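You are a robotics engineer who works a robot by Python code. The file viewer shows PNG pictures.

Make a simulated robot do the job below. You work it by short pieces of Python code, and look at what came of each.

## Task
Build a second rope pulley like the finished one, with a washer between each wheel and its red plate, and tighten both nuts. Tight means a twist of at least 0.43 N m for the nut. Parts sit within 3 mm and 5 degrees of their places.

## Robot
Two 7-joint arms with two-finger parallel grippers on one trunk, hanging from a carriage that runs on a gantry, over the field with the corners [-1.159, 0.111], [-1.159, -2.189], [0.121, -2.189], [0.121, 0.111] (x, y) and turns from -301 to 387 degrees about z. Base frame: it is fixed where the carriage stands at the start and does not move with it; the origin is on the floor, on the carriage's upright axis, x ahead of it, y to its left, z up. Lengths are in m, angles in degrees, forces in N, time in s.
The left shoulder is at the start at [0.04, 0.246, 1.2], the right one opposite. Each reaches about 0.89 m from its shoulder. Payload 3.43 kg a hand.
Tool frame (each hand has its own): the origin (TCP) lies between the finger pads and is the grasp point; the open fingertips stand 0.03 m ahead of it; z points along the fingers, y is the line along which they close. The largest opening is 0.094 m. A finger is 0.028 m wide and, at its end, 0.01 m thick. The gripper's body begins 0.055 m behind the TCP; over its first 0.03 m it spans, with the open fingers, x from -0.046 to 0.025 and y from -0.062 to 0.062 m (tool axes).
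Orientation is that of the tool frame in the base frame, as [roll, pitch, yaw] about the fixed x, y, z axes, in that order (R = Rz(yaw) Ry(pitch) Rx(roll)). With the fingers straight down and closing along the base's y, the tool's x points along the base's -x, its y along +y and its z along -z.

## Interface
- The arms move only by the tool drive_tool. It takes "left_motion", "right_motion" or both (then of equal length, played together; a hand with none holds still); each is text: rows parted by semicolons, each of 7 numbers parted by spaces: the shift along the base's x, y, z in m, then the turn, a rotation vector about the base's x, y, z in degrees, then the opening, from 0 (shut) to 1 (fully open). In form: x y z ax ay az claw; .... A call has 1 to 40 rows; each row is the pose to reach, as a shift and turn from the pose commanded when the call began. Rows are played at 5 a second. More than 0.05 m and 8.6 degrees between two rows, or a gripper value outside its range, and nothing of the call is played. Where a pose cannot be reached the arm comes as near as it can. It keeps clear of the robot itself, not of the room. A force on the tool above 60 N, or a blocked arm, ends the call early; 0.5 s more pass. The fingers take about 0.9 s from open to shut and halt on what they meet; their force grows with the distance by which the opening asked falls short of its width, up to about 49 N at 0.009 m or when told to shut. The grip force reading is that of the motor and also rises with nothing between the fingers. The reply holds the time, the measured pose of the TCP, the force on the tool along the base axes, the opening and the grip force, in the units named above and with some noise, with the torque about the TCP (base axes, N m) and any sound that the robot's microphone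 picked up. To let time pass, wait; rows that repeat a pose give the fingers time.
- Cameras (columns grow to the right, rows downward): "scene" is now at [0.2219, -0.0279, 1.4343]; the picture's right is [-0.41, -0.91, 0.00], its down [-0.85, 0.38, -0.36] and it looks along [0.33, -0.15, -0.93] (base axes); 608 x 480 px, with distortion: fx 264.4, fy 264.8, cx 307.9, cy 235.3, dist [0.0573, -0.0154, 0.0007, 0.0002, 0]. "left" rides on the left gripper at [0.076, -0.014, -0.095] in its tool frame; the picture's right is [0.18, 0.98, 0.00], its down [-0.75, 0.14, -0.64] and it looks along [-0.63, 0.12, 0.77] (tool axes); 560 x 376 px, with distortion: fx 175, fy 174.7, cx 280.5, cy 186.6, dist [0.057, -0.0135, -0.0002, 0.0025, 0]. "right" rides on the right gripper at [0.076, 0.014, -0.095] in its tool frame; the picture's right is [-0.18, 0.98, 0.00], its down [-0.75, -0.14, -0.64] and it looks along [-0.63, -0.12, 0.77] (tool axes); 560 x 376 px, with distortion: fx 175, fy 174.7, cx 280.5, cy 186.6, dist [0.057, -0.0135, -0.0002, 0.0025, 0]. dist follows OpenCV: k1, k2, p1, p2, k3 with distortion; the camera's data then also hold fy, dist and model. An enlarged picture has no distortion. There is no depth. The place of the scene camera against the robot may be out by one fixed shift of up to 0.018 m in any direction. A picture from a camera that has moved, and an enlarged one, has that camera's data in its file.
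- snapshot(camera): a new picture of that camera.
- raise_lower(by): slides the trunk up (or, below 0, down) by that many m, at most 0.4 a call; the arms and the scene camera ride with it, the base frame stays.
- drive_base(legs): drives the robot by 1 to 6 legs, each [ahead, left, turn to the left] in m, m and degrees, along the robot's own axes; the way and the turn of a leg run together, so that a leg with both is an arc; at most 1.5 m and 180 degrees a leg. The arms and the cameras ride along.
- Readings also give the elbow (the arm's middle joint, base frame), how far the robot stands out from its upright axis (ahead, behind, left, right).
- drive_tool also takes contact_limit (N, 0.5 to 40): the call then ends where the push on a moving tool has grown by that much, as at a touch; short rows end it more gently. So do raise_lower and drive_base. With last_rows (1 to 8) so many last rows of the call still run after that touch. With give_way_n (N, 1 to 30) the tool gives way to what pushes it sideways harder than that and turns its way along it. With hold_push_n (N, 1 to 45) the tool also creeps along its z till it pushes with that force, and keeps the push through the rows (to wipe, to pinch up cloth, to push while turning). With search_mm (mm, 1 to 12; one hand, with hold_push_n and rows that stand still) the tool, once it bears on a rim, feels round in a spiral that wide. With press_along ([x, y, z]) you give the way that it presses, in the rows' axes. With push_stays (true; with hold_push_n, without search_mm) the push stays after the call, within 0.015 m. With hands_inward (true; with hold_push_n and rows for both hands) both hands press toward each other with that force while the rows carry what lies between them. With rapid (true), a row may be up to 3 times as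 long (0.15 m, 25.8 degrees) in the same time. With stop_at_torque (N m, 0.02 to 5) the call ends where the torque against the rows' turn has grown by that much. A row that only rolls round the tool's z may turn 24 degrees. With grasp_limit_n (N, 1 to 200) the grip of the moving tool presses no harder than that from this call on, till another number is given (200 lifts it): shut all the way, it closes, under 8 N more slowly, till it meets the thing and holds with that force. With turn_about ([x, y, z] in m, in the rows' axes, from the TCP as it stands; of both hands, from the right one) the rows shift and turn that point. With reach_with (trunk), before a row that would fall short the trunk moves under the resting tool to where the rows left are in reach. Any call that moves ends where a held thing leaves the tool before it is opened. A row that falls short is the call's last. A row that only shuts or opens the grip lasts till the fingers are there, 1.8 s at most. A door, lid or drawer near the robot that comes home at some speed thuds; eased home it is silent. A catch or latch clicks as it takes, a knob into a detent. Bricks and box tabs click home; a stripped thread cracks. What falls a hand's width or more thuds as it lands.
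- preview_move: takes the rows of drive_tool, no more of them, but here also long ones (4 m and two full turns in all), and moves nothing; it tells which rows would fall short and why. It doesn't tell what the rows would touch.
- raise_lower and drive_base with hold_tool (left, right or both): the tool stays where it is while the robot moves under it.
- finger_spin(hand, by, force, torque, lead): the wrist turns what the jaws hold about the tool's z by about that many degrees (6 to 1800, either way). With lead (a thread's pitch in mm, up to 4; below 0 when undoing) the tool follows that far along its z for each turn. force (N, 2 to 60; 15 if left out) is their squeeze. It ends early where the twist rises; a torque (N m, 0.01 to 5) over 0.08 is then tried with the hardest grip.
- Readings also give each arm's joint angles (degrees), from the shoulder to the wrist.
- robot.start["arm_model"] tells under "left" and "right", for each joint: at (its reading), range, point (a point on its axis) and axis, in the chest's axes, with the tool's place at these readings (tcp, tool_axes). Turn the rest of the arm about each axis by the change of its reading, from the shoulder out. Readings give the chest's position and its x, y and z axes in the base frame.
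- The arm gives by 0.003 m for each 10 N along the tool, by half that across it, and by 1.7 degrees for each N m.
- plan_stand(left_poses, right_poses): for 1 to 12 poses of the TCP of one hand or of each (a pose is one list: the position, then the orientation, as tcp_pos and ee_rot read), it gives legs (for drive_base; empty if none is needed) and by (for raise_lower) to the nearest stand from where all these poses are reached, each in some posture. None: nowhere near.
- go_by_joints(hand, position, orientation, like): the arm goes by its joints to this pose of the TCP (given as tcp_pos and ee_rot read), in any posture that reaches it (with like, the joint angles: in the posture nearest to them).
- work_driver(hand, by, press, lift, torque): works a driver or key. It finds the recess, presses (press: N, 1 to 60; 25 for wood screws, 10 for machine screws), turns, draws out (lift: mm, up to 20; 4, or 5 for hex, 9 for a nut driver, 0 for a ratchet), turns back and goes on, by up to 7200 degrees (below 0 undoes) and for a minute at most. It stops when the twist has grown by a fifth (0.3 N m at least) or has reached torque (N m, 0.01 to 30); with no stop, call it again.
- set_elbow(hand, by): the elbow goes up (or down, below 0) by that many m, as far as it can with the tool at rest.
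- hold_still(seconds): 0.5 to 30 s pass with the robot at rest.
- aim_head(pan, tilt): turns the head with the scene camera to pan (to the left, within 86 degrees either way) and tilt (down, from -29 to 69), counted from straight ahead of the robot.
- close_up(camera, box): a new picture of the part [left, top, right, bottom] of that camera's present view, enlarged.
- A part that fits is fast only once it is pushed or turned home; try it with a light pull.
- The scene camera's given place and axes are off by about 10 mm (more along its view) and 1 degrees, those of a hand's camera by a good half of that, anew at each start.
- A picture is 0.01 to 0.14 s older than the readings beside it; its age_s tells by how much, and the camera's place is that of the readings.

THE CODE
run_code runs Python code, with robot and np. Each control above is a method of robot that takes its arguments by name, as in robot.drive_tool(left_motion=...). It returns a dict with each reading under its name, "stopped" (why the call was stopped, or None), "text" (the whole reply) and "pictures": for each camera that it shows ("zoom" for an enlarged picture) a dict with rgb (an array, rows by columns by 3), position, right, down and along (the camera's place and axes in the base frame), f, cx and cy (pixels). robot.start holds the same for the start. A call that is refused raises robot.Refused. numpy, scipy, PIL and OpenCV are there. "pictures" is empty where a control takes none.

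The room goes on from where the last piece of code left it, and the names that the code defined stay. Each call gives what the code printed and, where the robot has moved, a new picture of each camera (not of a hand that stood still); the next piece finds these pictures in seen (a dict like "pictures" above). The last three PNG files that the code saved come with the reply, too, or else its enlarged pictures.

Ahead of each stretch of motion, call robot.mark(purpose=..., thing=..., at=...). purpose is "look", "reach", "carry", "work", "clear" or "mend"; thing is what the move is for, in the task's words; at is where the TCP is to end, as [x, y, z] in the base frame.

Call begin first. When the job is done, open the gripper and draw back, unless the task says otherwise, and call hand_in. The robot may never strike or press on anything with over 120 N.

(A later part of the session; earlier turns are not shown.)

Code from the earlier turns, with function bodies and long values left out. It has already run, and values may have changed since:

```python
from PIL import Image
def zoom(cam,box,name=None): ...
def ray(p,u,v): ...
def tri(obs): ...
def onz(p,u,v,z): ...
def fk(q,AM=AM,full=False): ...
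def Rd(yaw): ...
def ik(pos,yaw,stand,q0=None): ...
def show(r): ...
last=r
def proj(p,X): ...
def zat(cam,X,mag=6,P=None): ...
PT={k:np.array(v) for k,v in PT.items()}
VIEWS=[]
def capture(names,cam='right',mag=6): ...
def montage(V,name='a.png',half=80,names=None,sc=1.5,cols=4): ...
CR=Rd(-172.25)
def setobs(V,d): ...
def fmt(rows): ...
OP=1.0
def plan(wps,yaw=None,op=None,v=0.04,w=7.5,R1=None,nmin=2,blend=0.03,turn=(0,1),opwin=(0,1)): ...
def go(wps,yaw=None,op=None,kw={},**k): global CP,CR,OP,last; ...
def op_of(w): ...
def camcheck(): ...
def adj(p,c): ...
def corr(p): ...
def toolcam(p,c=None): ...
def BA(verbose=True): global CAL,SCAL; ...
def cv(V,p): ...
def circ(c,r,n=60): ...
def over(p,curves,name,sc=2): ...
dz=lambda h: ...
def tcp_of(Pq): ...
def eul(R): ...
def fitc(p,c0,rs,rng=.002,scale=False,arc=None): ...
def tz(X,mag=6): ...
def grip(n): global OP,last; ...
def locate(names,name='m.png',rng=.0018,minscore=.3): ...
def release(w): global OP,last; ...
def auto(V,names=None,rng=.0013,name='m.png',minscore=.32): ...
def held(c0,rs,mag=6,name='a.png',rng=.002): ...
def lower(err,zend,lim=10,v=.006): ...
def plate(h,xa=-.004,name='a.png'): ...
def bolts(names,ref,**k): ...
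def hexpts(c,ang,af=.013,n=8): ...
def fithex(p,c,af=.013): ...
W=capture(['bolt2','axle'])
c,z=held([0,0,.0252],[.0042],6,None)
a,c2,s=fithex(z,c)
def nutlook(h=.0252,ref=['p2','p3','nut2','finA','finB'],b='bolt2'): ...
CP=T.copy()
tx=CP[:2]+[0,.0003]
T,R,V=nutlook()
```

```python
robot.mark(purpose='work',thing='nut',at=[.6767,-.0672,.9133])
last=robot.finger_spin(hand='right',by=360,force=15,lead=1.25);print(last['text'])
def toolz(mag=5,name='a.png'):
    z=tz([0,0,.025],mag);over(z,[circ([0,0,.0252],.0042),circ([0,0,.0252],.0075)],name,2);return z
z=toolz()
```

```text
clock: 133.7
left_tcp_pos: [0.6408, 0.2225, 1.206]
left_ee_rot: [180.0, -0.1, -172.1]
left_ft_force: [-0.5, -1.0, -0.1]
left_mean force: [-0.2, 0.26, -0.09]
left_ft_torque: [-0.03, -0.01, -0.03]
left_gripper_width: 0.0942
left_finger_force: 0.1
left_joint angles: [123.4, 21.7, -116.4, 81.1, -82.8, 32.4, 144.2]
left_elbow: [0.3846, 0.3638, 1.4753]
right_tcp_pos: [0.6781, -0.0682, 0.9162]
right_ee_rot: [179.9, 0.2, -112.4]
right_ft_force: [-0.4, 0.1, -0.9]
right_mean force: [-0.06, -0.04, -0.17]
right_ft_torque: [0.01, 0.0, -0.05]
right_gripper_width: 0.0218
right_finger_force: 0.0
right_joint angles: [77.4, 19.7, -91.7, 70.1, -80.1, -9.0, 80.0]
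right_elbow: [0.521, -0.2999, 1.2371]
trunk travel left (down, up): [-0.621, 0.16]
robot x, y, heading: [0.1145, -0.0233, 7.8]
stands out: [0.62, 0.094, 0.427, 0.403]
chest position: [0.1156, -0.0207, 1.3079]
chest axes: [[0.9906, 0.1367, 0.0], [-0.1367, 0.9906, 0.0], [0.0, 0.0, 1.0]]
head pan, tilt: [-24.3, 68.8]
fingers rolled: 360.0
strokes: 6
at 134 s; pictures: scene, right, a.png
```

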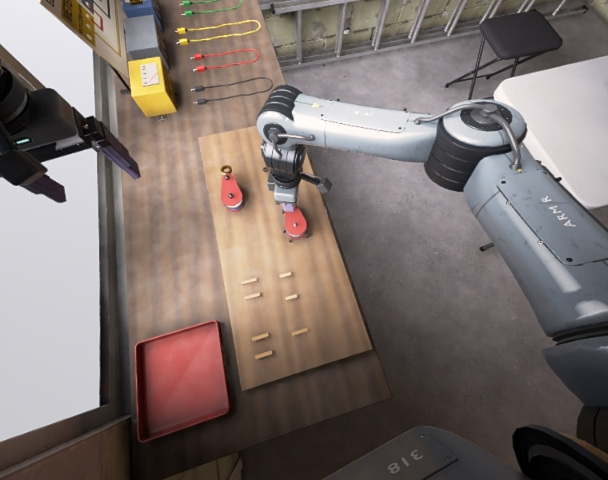

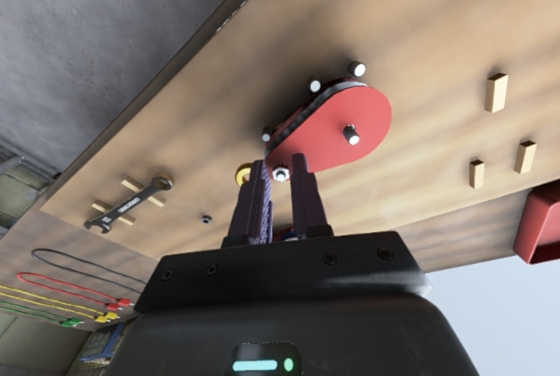

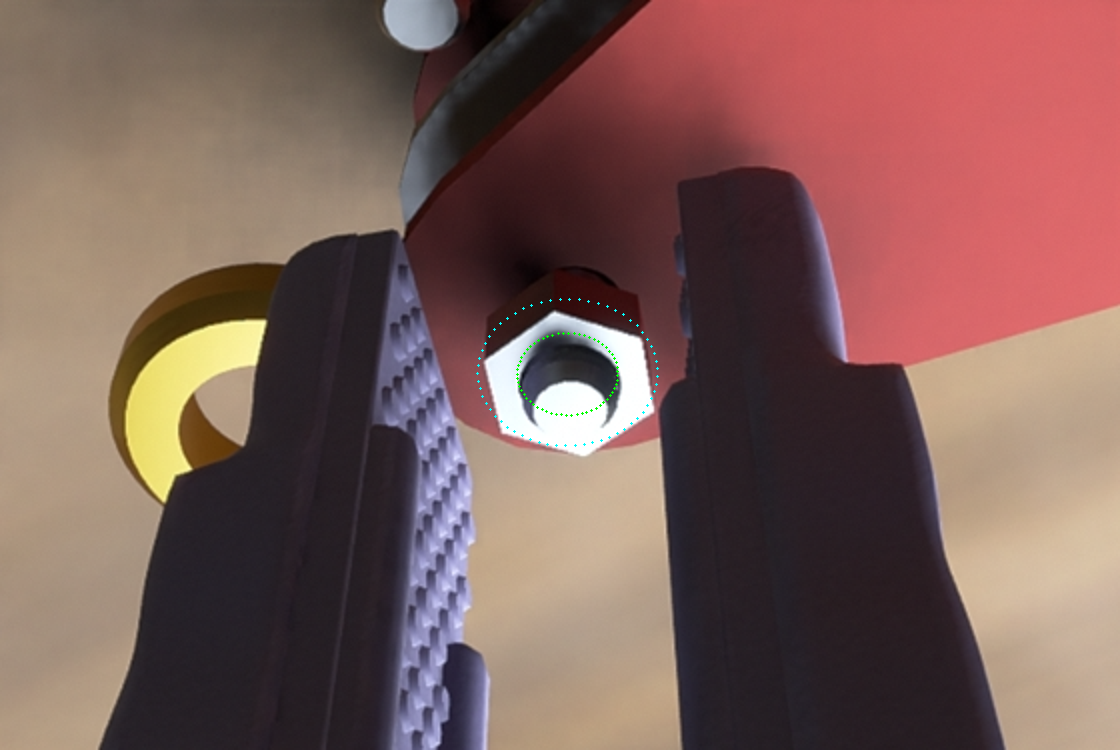

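```python
def sync():
    global CP,CR,OP
    CP=np.array(last['right_tcp_pos']);CR=Rd(last['right_ee_rot'][2]);OP=op_of(last['right_gripper_width'])
def nutmeas(b,ref,zguess,name='a.png'):
    T,R,V=locate(ref)
    z=cv(V,zat('right',PT[b]-dz(.003),6,cv(V,V['P'])))
    cb,rr,s=fitc(z,PT[b],.003,rng=.0015)
    best=min((( -r[2],h,r) for h in zguess+np.array([-.001,0,.001]) for r in [fithex(z,[cb[0],cb[1],h])]),key=lambda t:t[0])
    a,c2,s2=best[2];o=z['position'];d=c2-o;t=((cb-o)[:2]@d[:2])/(d[:2]@d[:2]);cn=o+t*d
    print('bolt',cb,round(s,2),'nut top',cn,'hex',round(a,1),round(s2,2),'nut in tool',R.T@(cn-T),'hand yaw',eul(R)[2])
    over(z,[circ(cb,.003),hexpts(cn,a),hexpts(cn-dz(.0065),a)],name,2)
    return T,R,cn,a
sync()
T,R,cn,a=nutmeas('bolt2',['p2','p3','nut2','axle'],.8918)
```

```text
view 28 ['p2', 'p3', 'nut2', 'axle']
p2 [-0.3  1.1] [3.54] 0.7  | p3 [-0.   1.1] [3.56] 0.79  | nut2 [1.7 1.5] [4.2] 0.72  | axle [0.7 1.9] [3.06] 0.61  | 
res {'p2': 1.1, 'p3': 1.5, 'nut2': 0.3, 'axle': 6.5} TCP [ 0.677  -0.0683  0.9163] [-179.99    0.2  -112.37] CP [ 0.6781 -0.0682  0.9162]
bolt [ 0.6772 -0.0677  0.8952] 0.47 nut top [ 0.6772 -0.0677  0.8918] hex 37.1 0.74 nut in tool [-0.0006  0.      0.0245] hand yaw -112.37
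at 134 s; pictures: m.png, a.png
```

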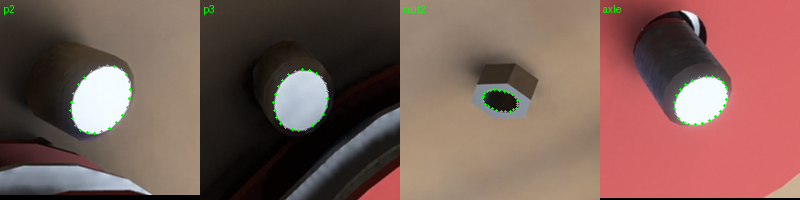

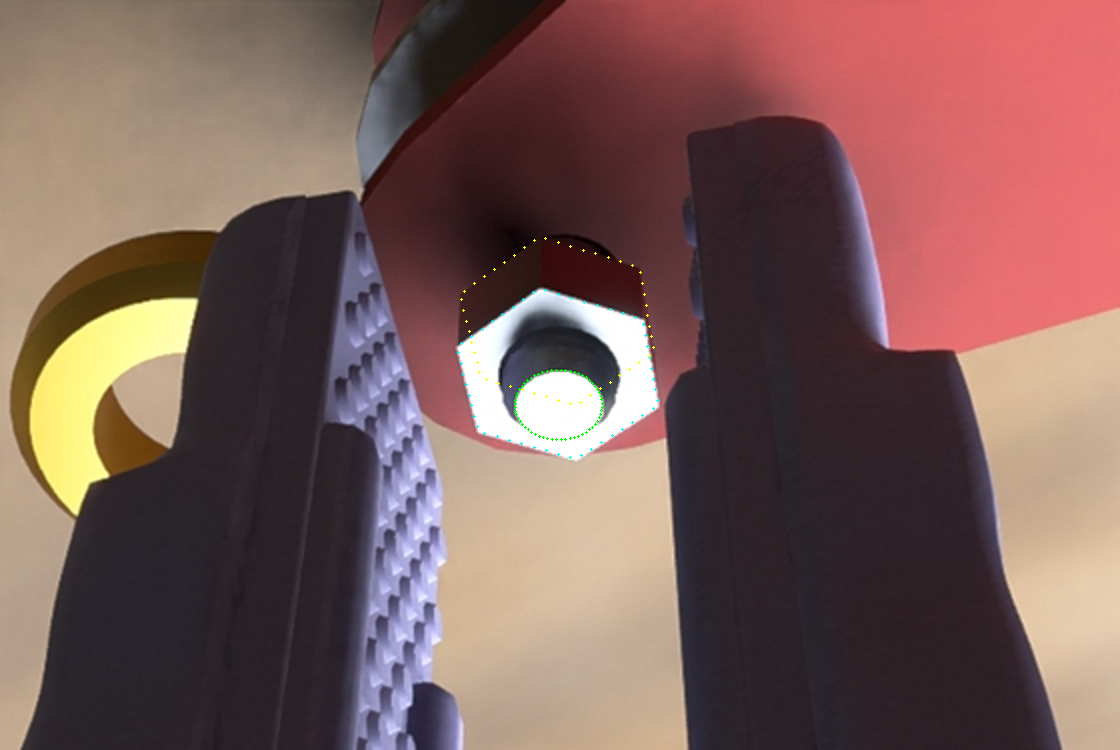

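```python
robot.mark(purpose='work',thing='nut',at=[.677,-.0675,.9125])
last=robot.finger_spin(hand='right',by=1200,force=15,lead=1.25,torque=0.6);show(last);print(last['text'][-400:])
sync()
T,R,cn,a=nutmeas('bolt2',['p2','p3','p4','p1','nut2','axle'],.888)
```

```text
{'clock': 192.8, 'stopped': None, 'tcp_pos': [0.68, -0.068, 0.913], 'ee_rot': [179.8, 0.5, 152.5], 'ft_force': [1.0, 0.2, 0.2], 'ft_torque': [-0.02, 0.02, 0.02], 'gripper_width': 0.0207, 'finger_force': 0.0, 'joint angles': [73.2, 19.5, -84.2, 68.7, -83.9, -15.2, 172.9]}
   left_mean force : [-0.3, -0.16, -0.36]
   right_mean force : [-0.07, -0.13, 0.36]
   fingers rolled : 1005.0
   strokes : 12
: [73.2, 19.5, -84.2, 68.7, -83.9, -15.2, 172.9]
right_elbow: [0.5145, -0.2995, 1.2169]
trunk travel left (down, up): [-0.62, 0.161]
robot x, y, heading: [0.1145, -0.0233, 7.8]
stands out: [0.625, 0.094, 0.427, 0.405]
chest position: [0.1153, -0.0214, 1.307]
chest axes: [[0.9906, 0.1367, 0.0], [-0.1367, 0.9906, 0.0], [0.0, 0.0, 1.0]]
head pan, tilt: [-24.3, 68.8]
fingers rolled: 1005.0
strokes: 12
view 29 ['p2', 'p3', 'p4', 'p1', 'nut2', 'axle']
p2 [-1.6 -1.3] [3.41] 0.09 DROP | p3 [0.5 1.8] [3.52] 0.06 DROP | p4 [ 0.6 -0.5] [3.52] 0.46  | p1 [ 0.3 -0.7] [3.5] 0.38  | nut2 [ 1.9 -0.5] [4.3] 0.38  | axle [ 1.6 -1.1] [3.02] 0.34  | 
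res {'p4': 1.4, 'p1': 1.6, 'nut2': 0.5, 'axle': 9.5} TCP [ 0.6776 -0.0678  0.9129] [179.74   0.69 152.44] CP [ 0.68  -0.068  0.913]
bolt [ 0.6775 -0.0678  0.8952] 0.33 nut top [ 0.6775 -0.0678  0.8882] hex 47.6 0.33 nut in tool [ 0.0004 -0.0001  0.0247] hand yaw 152.44
at 193 s; pictures: scene, right, m.png, a.png
```

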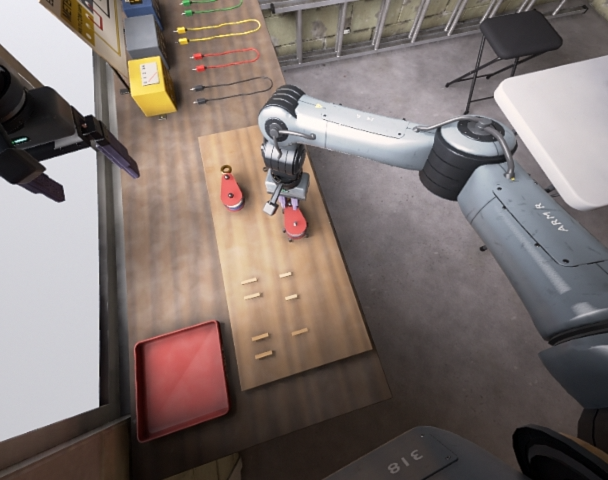

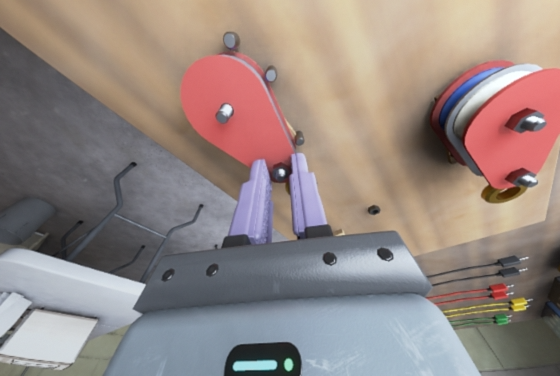

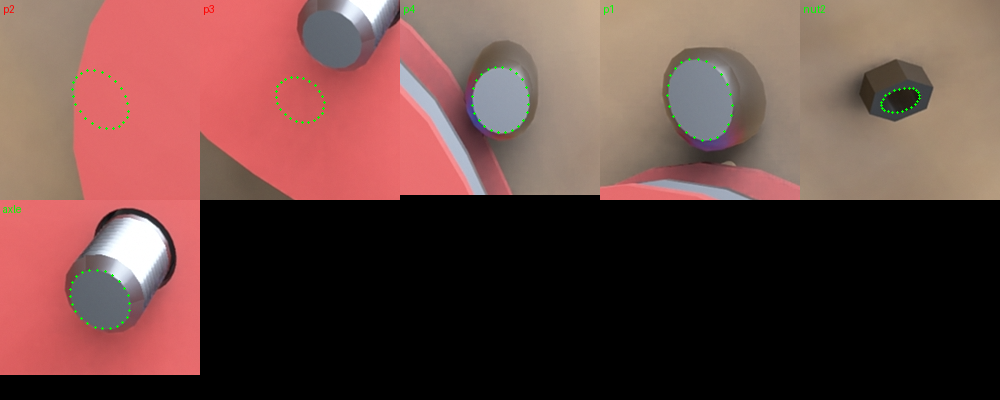

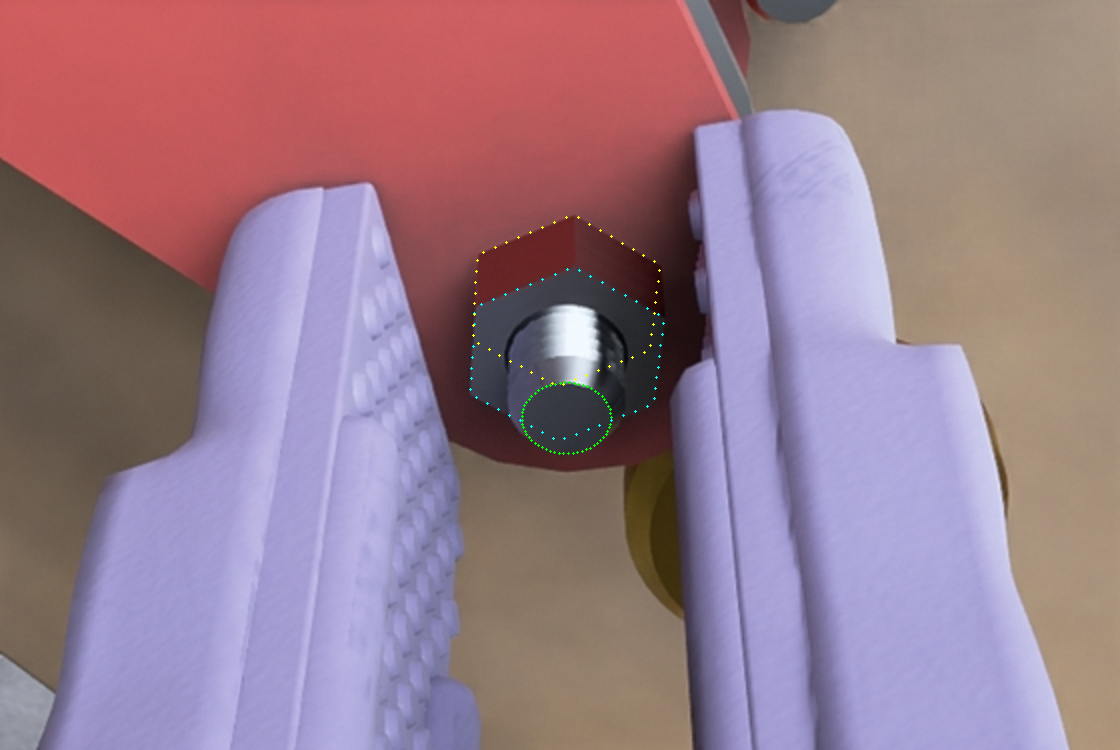

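```python
print(last['text'])
V=VIEWS[-1]
for b in('finA','finB'):
    z=cv(V,zat('right',PT[b]-dz(.003),6,cv(V,V['P'])))
    cb,rr,s=fitc(z,PT[b],.003,rng=.003)
    a_,c2,s2=max((fithex(z,[cb[0],cb[1],h]) for h in cb[2]-np.array([.006,.007,.008])),key=lambda t:t[2])
    o=z['position'];d=c2-o;t=((cb-o)[:2]@d[:2])/(d[:2]@d[:2]);c3=o+t*d;print(b,cb,s,c3,s2,cb[2]-c3[2])
    over(z,[circ(cb,.003),hexpts(c3,a_),hexpts(c3-dz(.0065),a_)],b+'.png',1.5)
z=zat('scene',PT['bolt2']-dz(.02));Image.fromarray(z['rgb']).save('a.png')
```

```text
clock: 192.8
left_tcp_pos: [0.6408, 0.2225, 1.2061]
left_ee_rot: [180.0, -0.1, -172.1]
left_ft_force: [-0.1, -0.4, 0.0]
left_mean force: [-0.3, -0.16, -0.36]
left_ft_torque: [-0.01, 0.02, 0.02]
left_gripper_width: 0.0942
left_finger_force: 0.1
left_joint angles: [123.6, 21.6, -116.4, 81.0, -82.9, 32.6, 144.1]
left_elbow: [0.385, 0.3639, 1.473]
right_tcp_pos: [0.68, -0.068, 0.913]
right_ee_rot: [179.8, 0.5, 152.5]
right_ft_force: [1.0, 0.2, 0.2]
right_mean force: [-0.07, -0.13, 0.36]
right_ft_torque: [-0.02, 0.02, 0.02]
right_gripper_width: 0.0207
right_finger_force: 0.0
right_joint angles: [73.2, 19.5, -84.2, 68.7, -83.9, -15.2, 172.9]
right_elbow: [0.5145, -0.2995, 1.2169]
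trunk travel left (down, up): [-0.62, 0.161]
robot x, y, heading: [0.1145, -0.0233, 7.8]
stands out: [0.625, 0.094, 0.427, 0.405]
chest position: [0.1153, -0.0214, 1.307]
chest axes: [[0.9906, 0.1367, 0.0], [-0.1367, 0.9906, 0.0], [0.0, 0.0, 1.0]]
head pan, tilt: [-24.3, 68.8]
fingers rolled: 1005.0
strokes: 12
finA [0.7471 0.0834 0.8945] 0.4368473275886584 [0.7471 0.0834 0.8879] 0.489650298231562 0.006670898952776172
finB [0.8074 0.0833 0.8947] 0.4638729538679093 [0.8074 0.0833 0.8881] 0.3981944787734653 0.006621667058253178
at 193 s; pictures: finA.png, finB.png, a.png
```

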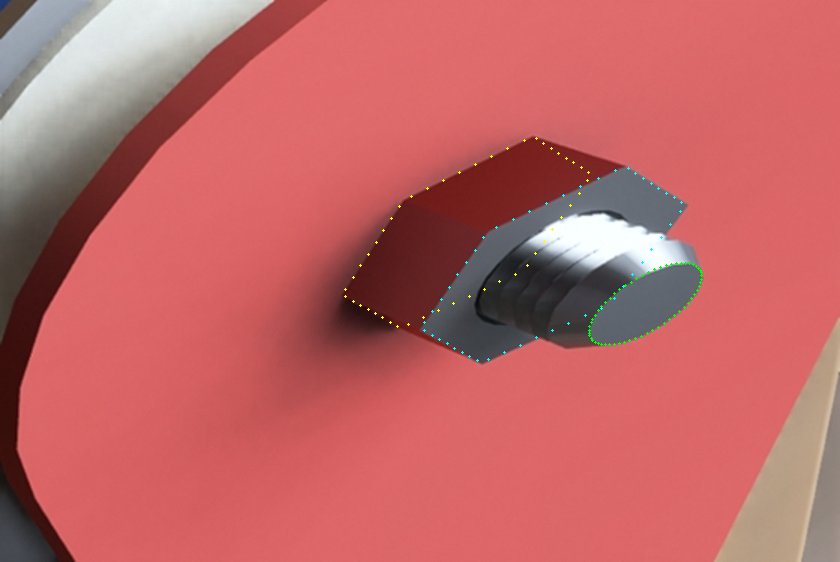

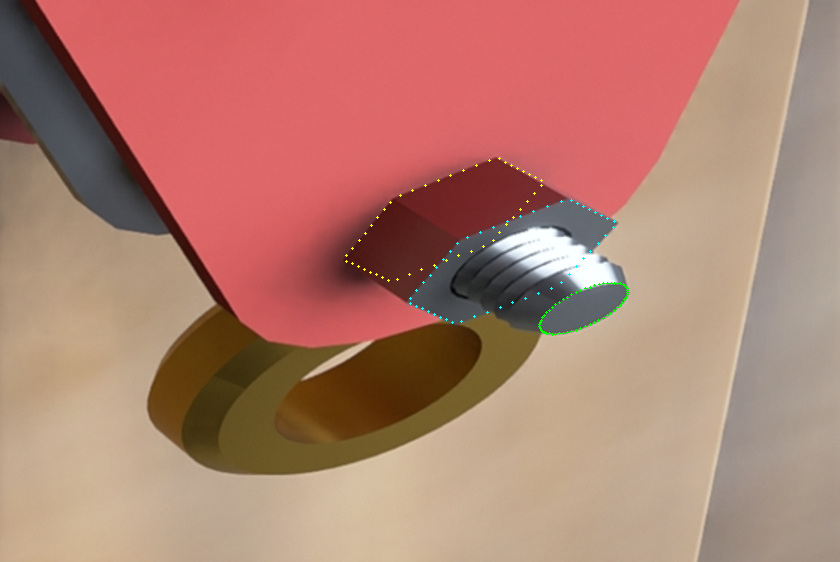

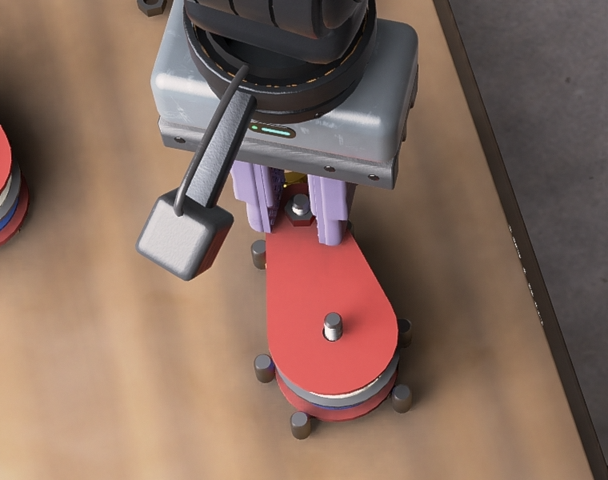

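```python
def roll(deg,shift=(0,0,0),op=None,step=20,**kw):
    global last,OP
    n=max(1,int(np.ceil(abs(deg)/step)));o=OP if op is None else op
    rows=[[*(np.array(shift)*(i+1)/n),0,0,deg*(i+1)/n,o] for i in range(n)]
    last=robot.drive_tool(right_motion=fmt(rows),**kw);OP=o;show(last);return last
robot.mark(purpose='work',thing='nut',at=[.6775,-.0678,.9125])
roll(105,op=op_of(.024),step=8.5)
sync();PT['bolt2']=np.array([.6775,-.0678,.8952])
T,R,cn,a=nutmeas('bolt2',['p2','p3','nut2'],.888)
```

```text
{'clock': 195.7, 'stopped': None, 'tcp_pos': [0.6803, -0.0682, 0.9131], 'ee_rot': [179.9, 0.4, -102.2], 'ft_force': [0.6, 0.4, 2.7], 'ft_torque': [0.02, -0.03, 0.01], 'gripper_width': 0.0236, 'finger_force': 0.0, 'joint angles': [88.8, 17.8, -112.9, 74.3, -66.9, 5.2, 77.9]}
   right joints allow a turn about the tool's z of : [100.0, -270.0]
view 30 ['p2', 'p3', 'nut2']
p2 [-0.3  0.1] [3.52] 0.68  | p3 [-0.3  0.2] [3.54] 0.65  | nut2 [-0.3  0.2] [4.2] 0.74  | 
res {'p2': 0.1, 'p3': 0.1, 'nut2': 0.1} TCP [ 0.6785 -0.0688  0.9132] [ 179.92    0.49 -102.18] CP [ 0.6803 -0.0682  0.9131]
bolt [ 0.678  -0.0674  0.8952] 0.65 nut top [ 0.678  -0.0674  0.8882] hex 47.7 0.61 nut in tool [-0.0011  0.0007  0.025 ] hand yaw -102.18
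at 196 s; pictures: scene, right, m.png, a.png
```

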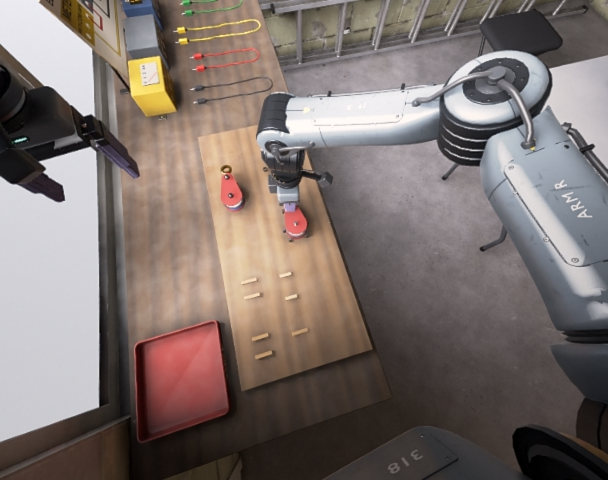

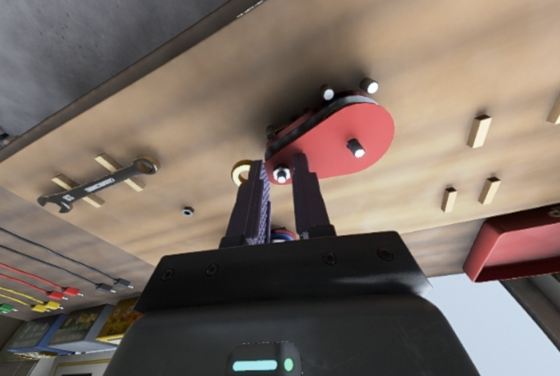

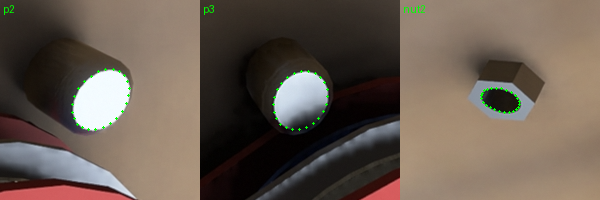

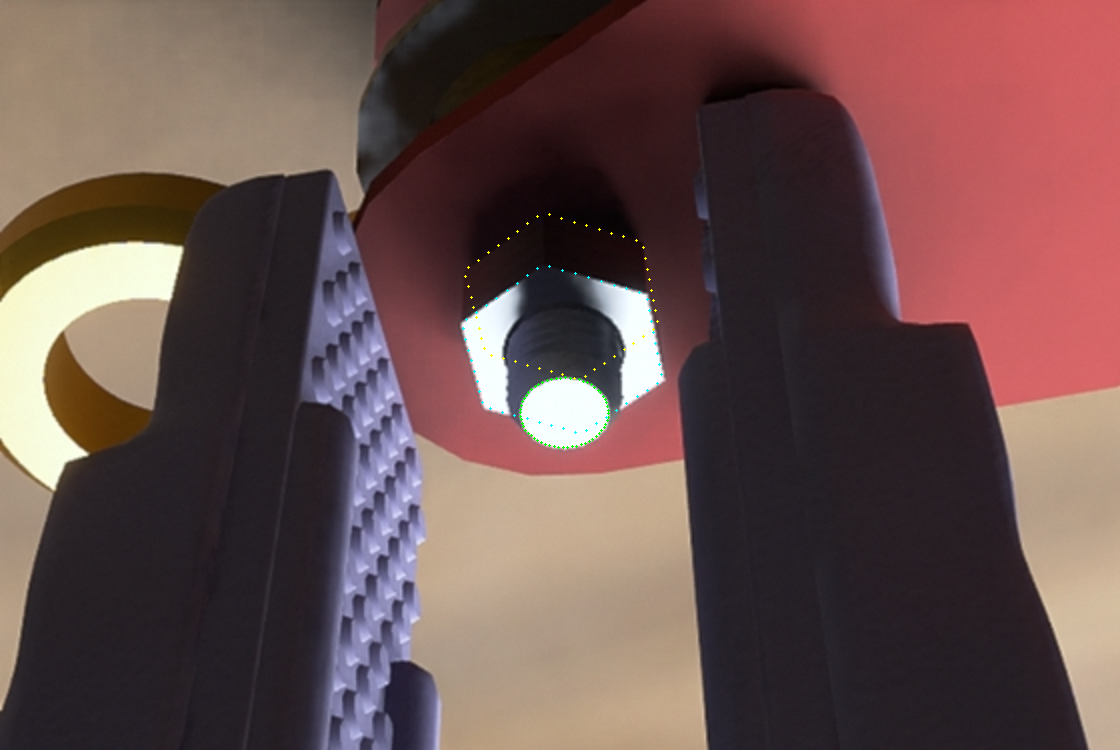

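```python
last=robot.drive_tool(right_motion=fmt([[-.0004,.0011,0,0,0,0,op_of(.018)],[-.0004,.0011,0,0,0,0,0]]),grasp_limit_n=200);OP=0;show(last)
r=roll(-40,step=1.25,stop_at_torque=0.55)
z=toolz()
```

```text
{'clock': 196.4, 'stopped': None, 'tcp_pos': [0.6788, -0.068, 0.9143], 'ee_rot': [-180.0, 0.4, -102.2], 'ft_force': [0.1, -0.2, 1.5], 'ft_torque': [0.0, -0.03, 0.03], 'gripper_width': 0.0121, 'finger_force': 49.6, 'joint angles': [88.8, 17.7, -112.8, 74.4, -66.9, 5.1, 78.1]}
   right joints allow a turn about the tool's z of : [100.0, -270.0]
{'clock': 203.1, 'stopped': None, 'tcp_pos': [0.6786, -0.0675, 0.9141], 'ee_rot': [179.9, 0.3, -142.3], 'ft_force': [0.8, -0.1, 0.4], 'ft_torque': [0.04, -0.03, -0.01], 'gripper_width': 0.0121, 'finger_force': 49.1, 'joint angles': [84.6, 18.7, -105.4, 72.9, -71.7, -0.1, 115.0]}
   right joints allow a turn about the tool's z of : [60.0, -310.0]
at 203 s; pictures: scene, right, a.png
```

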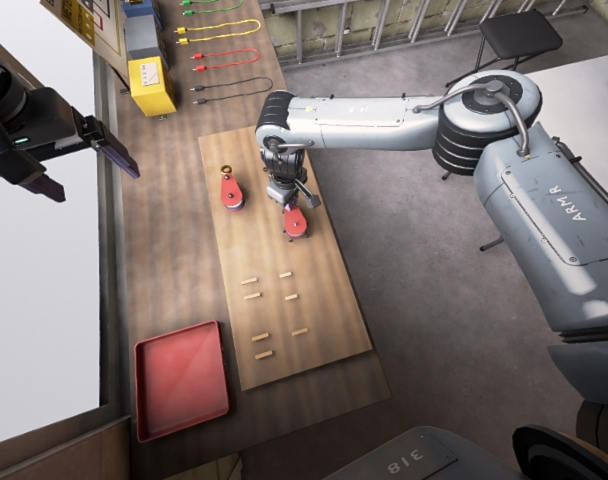

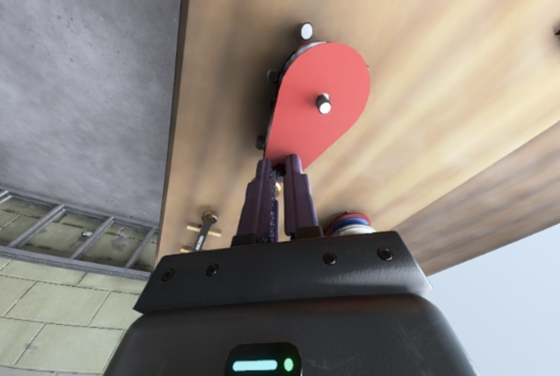

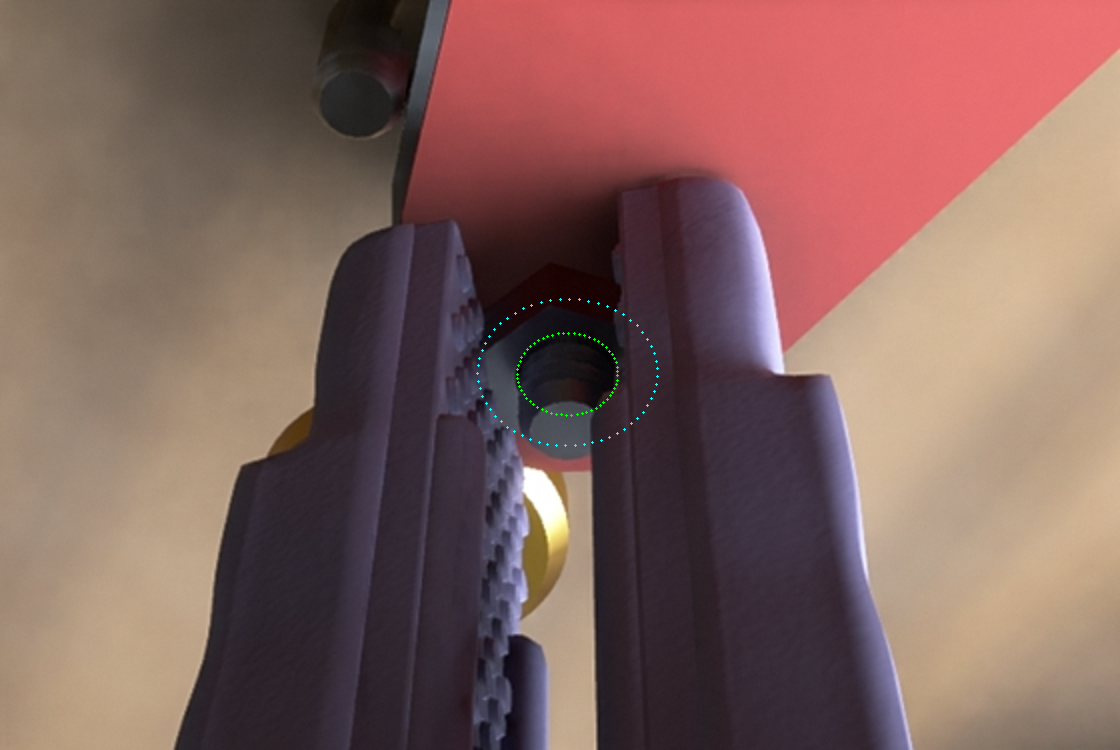

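```python
r=roll(-50,shift=(0,0,-.0003),step=2.5,stop_at_torque=0.5)
z=toolz()
```

```text
{'clock': 207.4, 'stopped': None, 'tcp_pos': [0.6787, -0.0685, 0.914], 'ee_rot': [179.9, 0.2, 168.0], 'ft_force': [-2.2, -2.8, 3.7], 'ft_torque': [-0.12, 0.04, 0.15], 'gripper_width': 0.0121, 'finger_force': 48.9, 'joint angles': [80.4, 19.3, -97.6, 71.1, -76.7, -5.3, 161.6]}
   right joints allow a turn about the tool's z of : [10.0, -360.0]
at 207 s; pictures: scene, right, a.png
```

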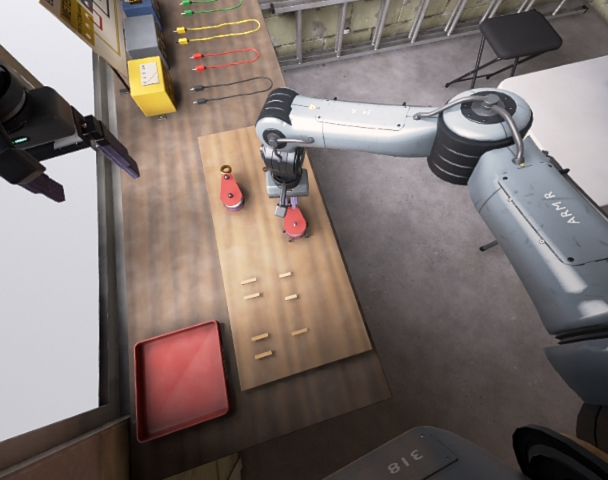

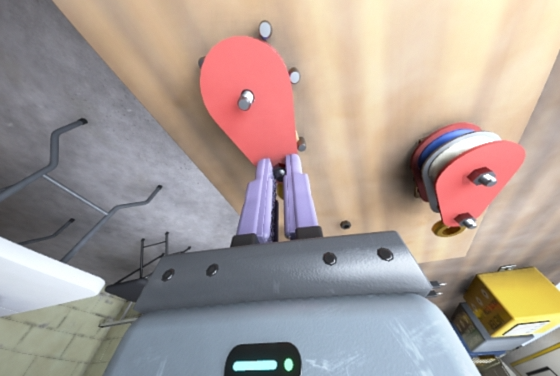

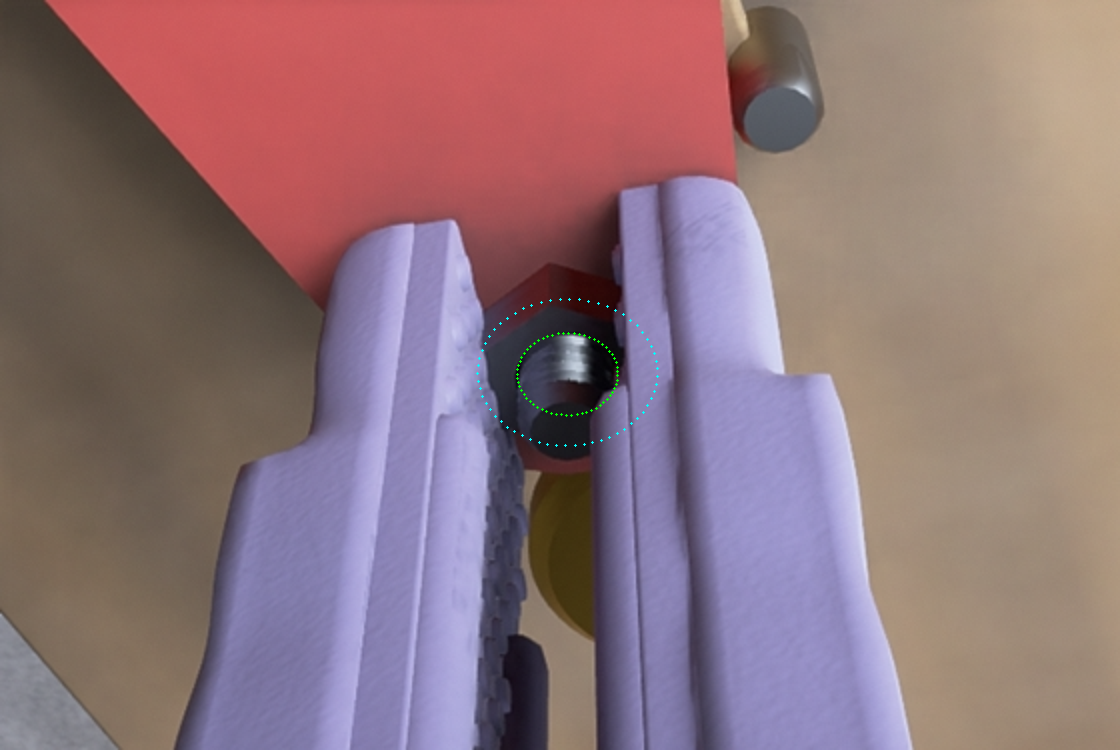

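```python
r=roll(-9,step=1,stop_at_torque=0.45)
z=toolz()
```

```text
{'clock': 209.3, 'stopped': None, 'tcp_pos': [0.6787, -0.0684, 0.914], 'ee_rot': [-179.9, 0.4, 159.4], 'ft_force': [-0.6, -2.2, 0.1], 'ft_torque': [-0.1, 0.0, 0.13], 'gripper_width': 0.0121, 'finger_force': 49.0, 'joint angles': [79.5, 19.3, -96.0, 70.7, -77.8, -6.6, 169.8]}
   right joints allow a turn about the tool's z of : [0.0, -360.0]
at 209 s; pictures: scene, right, a.png
```

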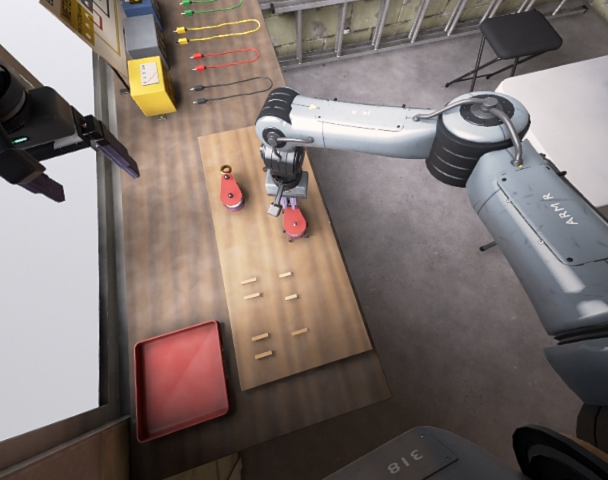

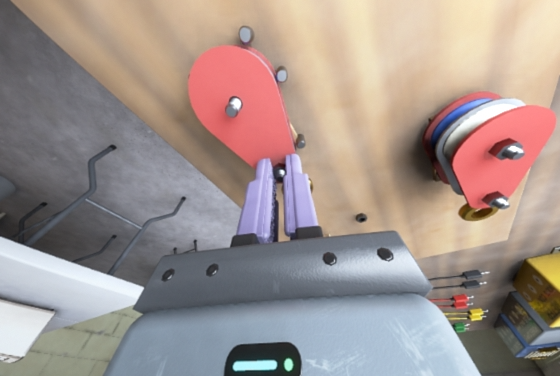

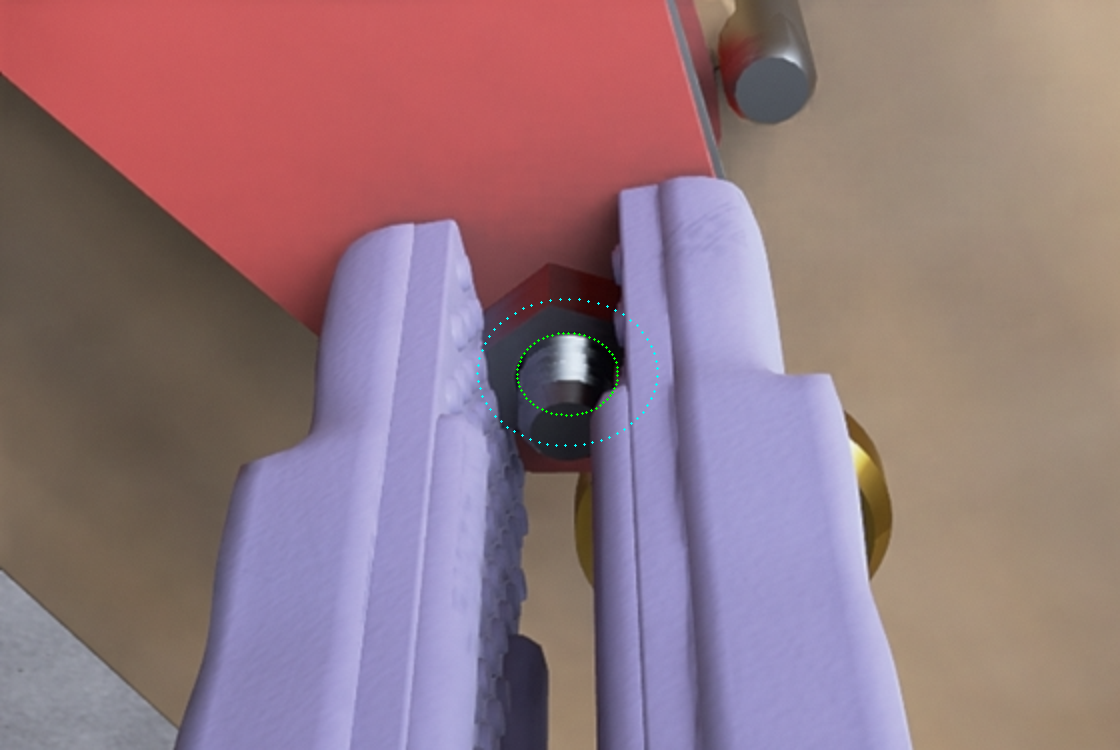

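```python
release(.023)
try: roll(180,step=20)
except robot.Refused as e:
    print(e);roll(180,step=8.5)
sync()
T,R,cn,a=nutmeas('bolt2',['p3','nut2','finA','finB'],.888)
print('shift',cn-(T+R@[0,0,.0245]),'flat err',(a+90-eul(R)[2]+30)%60-30)
```

```text
{'clock': 210.2, 'stopped': None, 'tcp_pos': [0.6783, -0.0665, 0.912], 'ee_rot': [179.6, 0.3, 158.8], 'ft_force': [0.2, 0.4, -0.7], 'ft_torque': [0.0, 0.01, 0.01], 'gripper_width': 0.0228, 'finger_force': 0.1, 'joint angles': [79.4, 19.6, -95.7, 71.0, -77.5, -6.7, 170.4]}
   left_mean force : [0.13, 0.0, 0.14]
   right_mean force : [-0.32, -0.92, -0.11]
   right joints allow a turn about the tool's z of : [0.0, -360.0]
{'clock': 212.4, 'stopped': None, 'tcp_pos': [0.6777, -0.0662, 0.9134], 'ee_rot': [180.0, 0.4, -21.2], 'ft_force': [0.7, 0.7, 2.6], 'ft_torque': [0.0, -0.02, 0.0], 'gripper_width': 0.0228, 'finger_force': 0.1, 'joint angles': [95.8, 13.7, -126.4, 76.6, -56.8, 13.6, 4.2]}
   right joints allow a turn about the tool's z of : [180.0, -190.0]
view 31 ['p3', 'finA']
p3 [ 0.4 -1.1] [3.5] 0.45  | finA [-0.4  0.3] [3.08] 0.55  | 
res {'p3': 1.0, 'finA': 1.0} TCP [ 0.6779 -0.0664  0.9126] [179.95   0.44 -21.42] CP [ 0.6777 -0.0662  0.9134]
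bolt [ 0.6787 -0.0673  0.8952] 0.69 nut top [ 0.6787 -0.0673  0.8879] hex 10.7 0.63 nut in tool [0.0013 0.0004 0.0246] hand yaw -21.42
shift [ 0.001  -0.0009 -0.0001] flat err 2.124529702108532
at 212 s; pictures: scene, right, m.png, a.png
```

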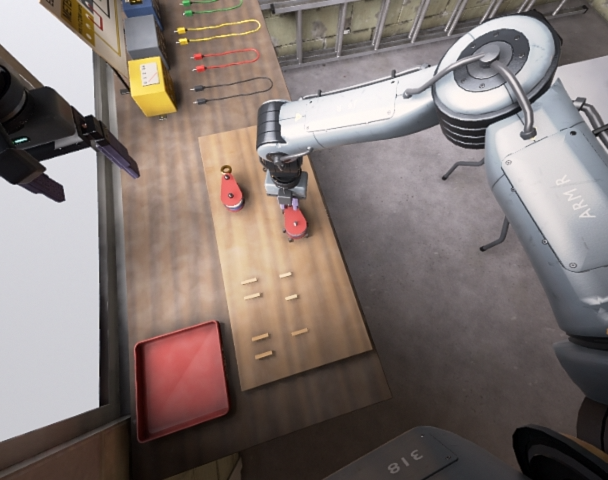

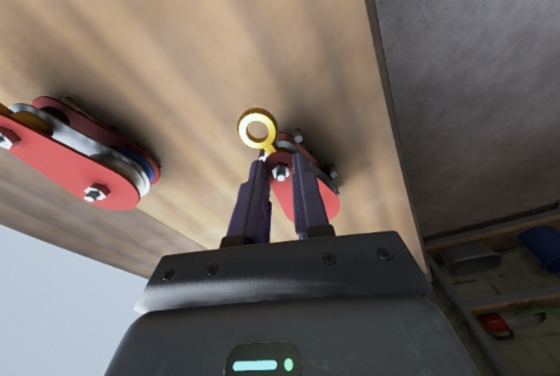

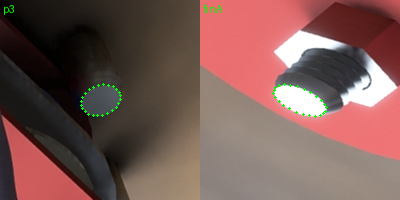

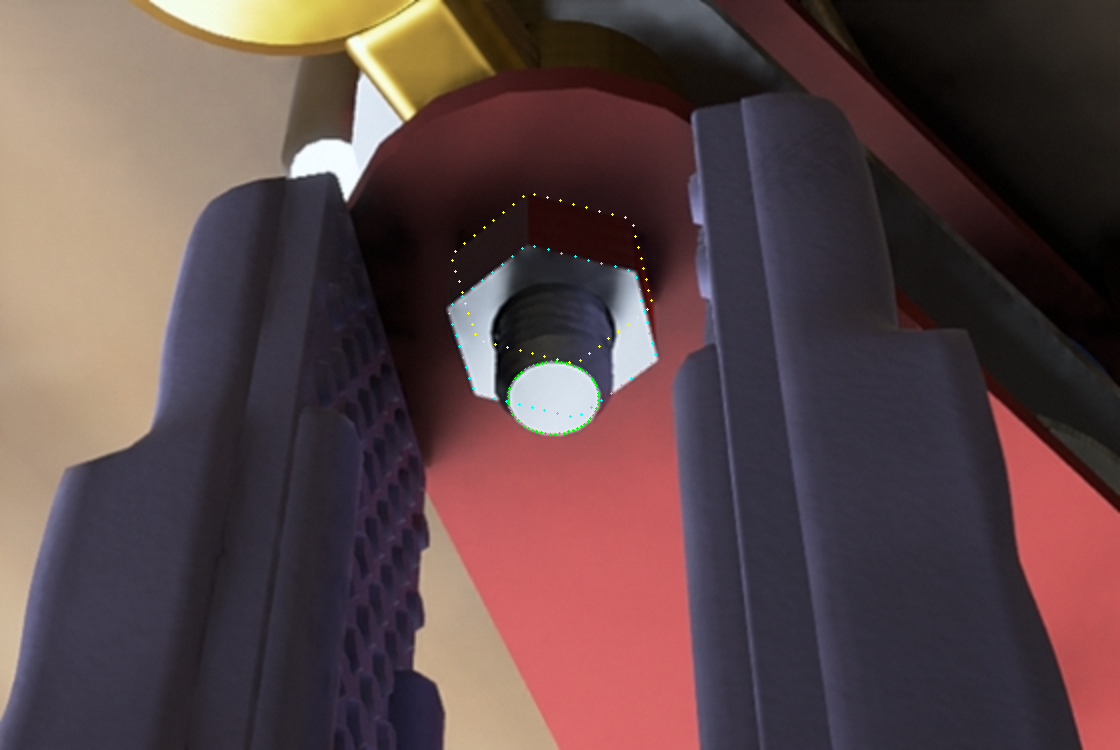

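```python
last=robot.drive_tool(right_motion=fmt([[.0005,-.0008,0,0,0,1.5,op_of(.018)],[.0005,-.0008,0,0,0,1.5,0]]));OP=0;show(last)
r=roll(-80,shift=(0,0,-.0002),step=2,stop_at_torque=0.52)
z=toolz()
```

```text
{'clock': 213.3, 'stopped': None, 'tcp_pos': [0.6773, -0.0673, 0.9131], 'ee_rot': [180.0, 0.3, -19.8], 'ft_force': [0.8, 0.5, -0.1], 'ft_torque': [-0.01, 0.03, 0.04], 'gripper_width': 0.012, 'finger_force': 49.3, 'joint angles': [96.0, 13.7, -126.7, 76.6, -56.7, 13.8, 2.7]}
   right joints allow a turn about the tool's z of : [180.0, -180.0]
{'clock': 223.6, 'stopped': None, 'tcp_pos': [0.6783, -0.0676, 0.9133], 'ee_rot': [179.8, 0.6, -99.5], 'ft_force': [0.2, 0.5, -0.2], 'ft_torque': [0.0, -0.01, 0.15], 'gripper_width': 0.0139, 'finger_force': 48.9, 'joint angles': [87.2, 18.3, -110.0, 73.8, -68.6, 3.6, 73.9]}
   right joints allow a turn about the tool's z of : [100.0, -260.0]
at 224 s; pictures: scene, right, a.png
```

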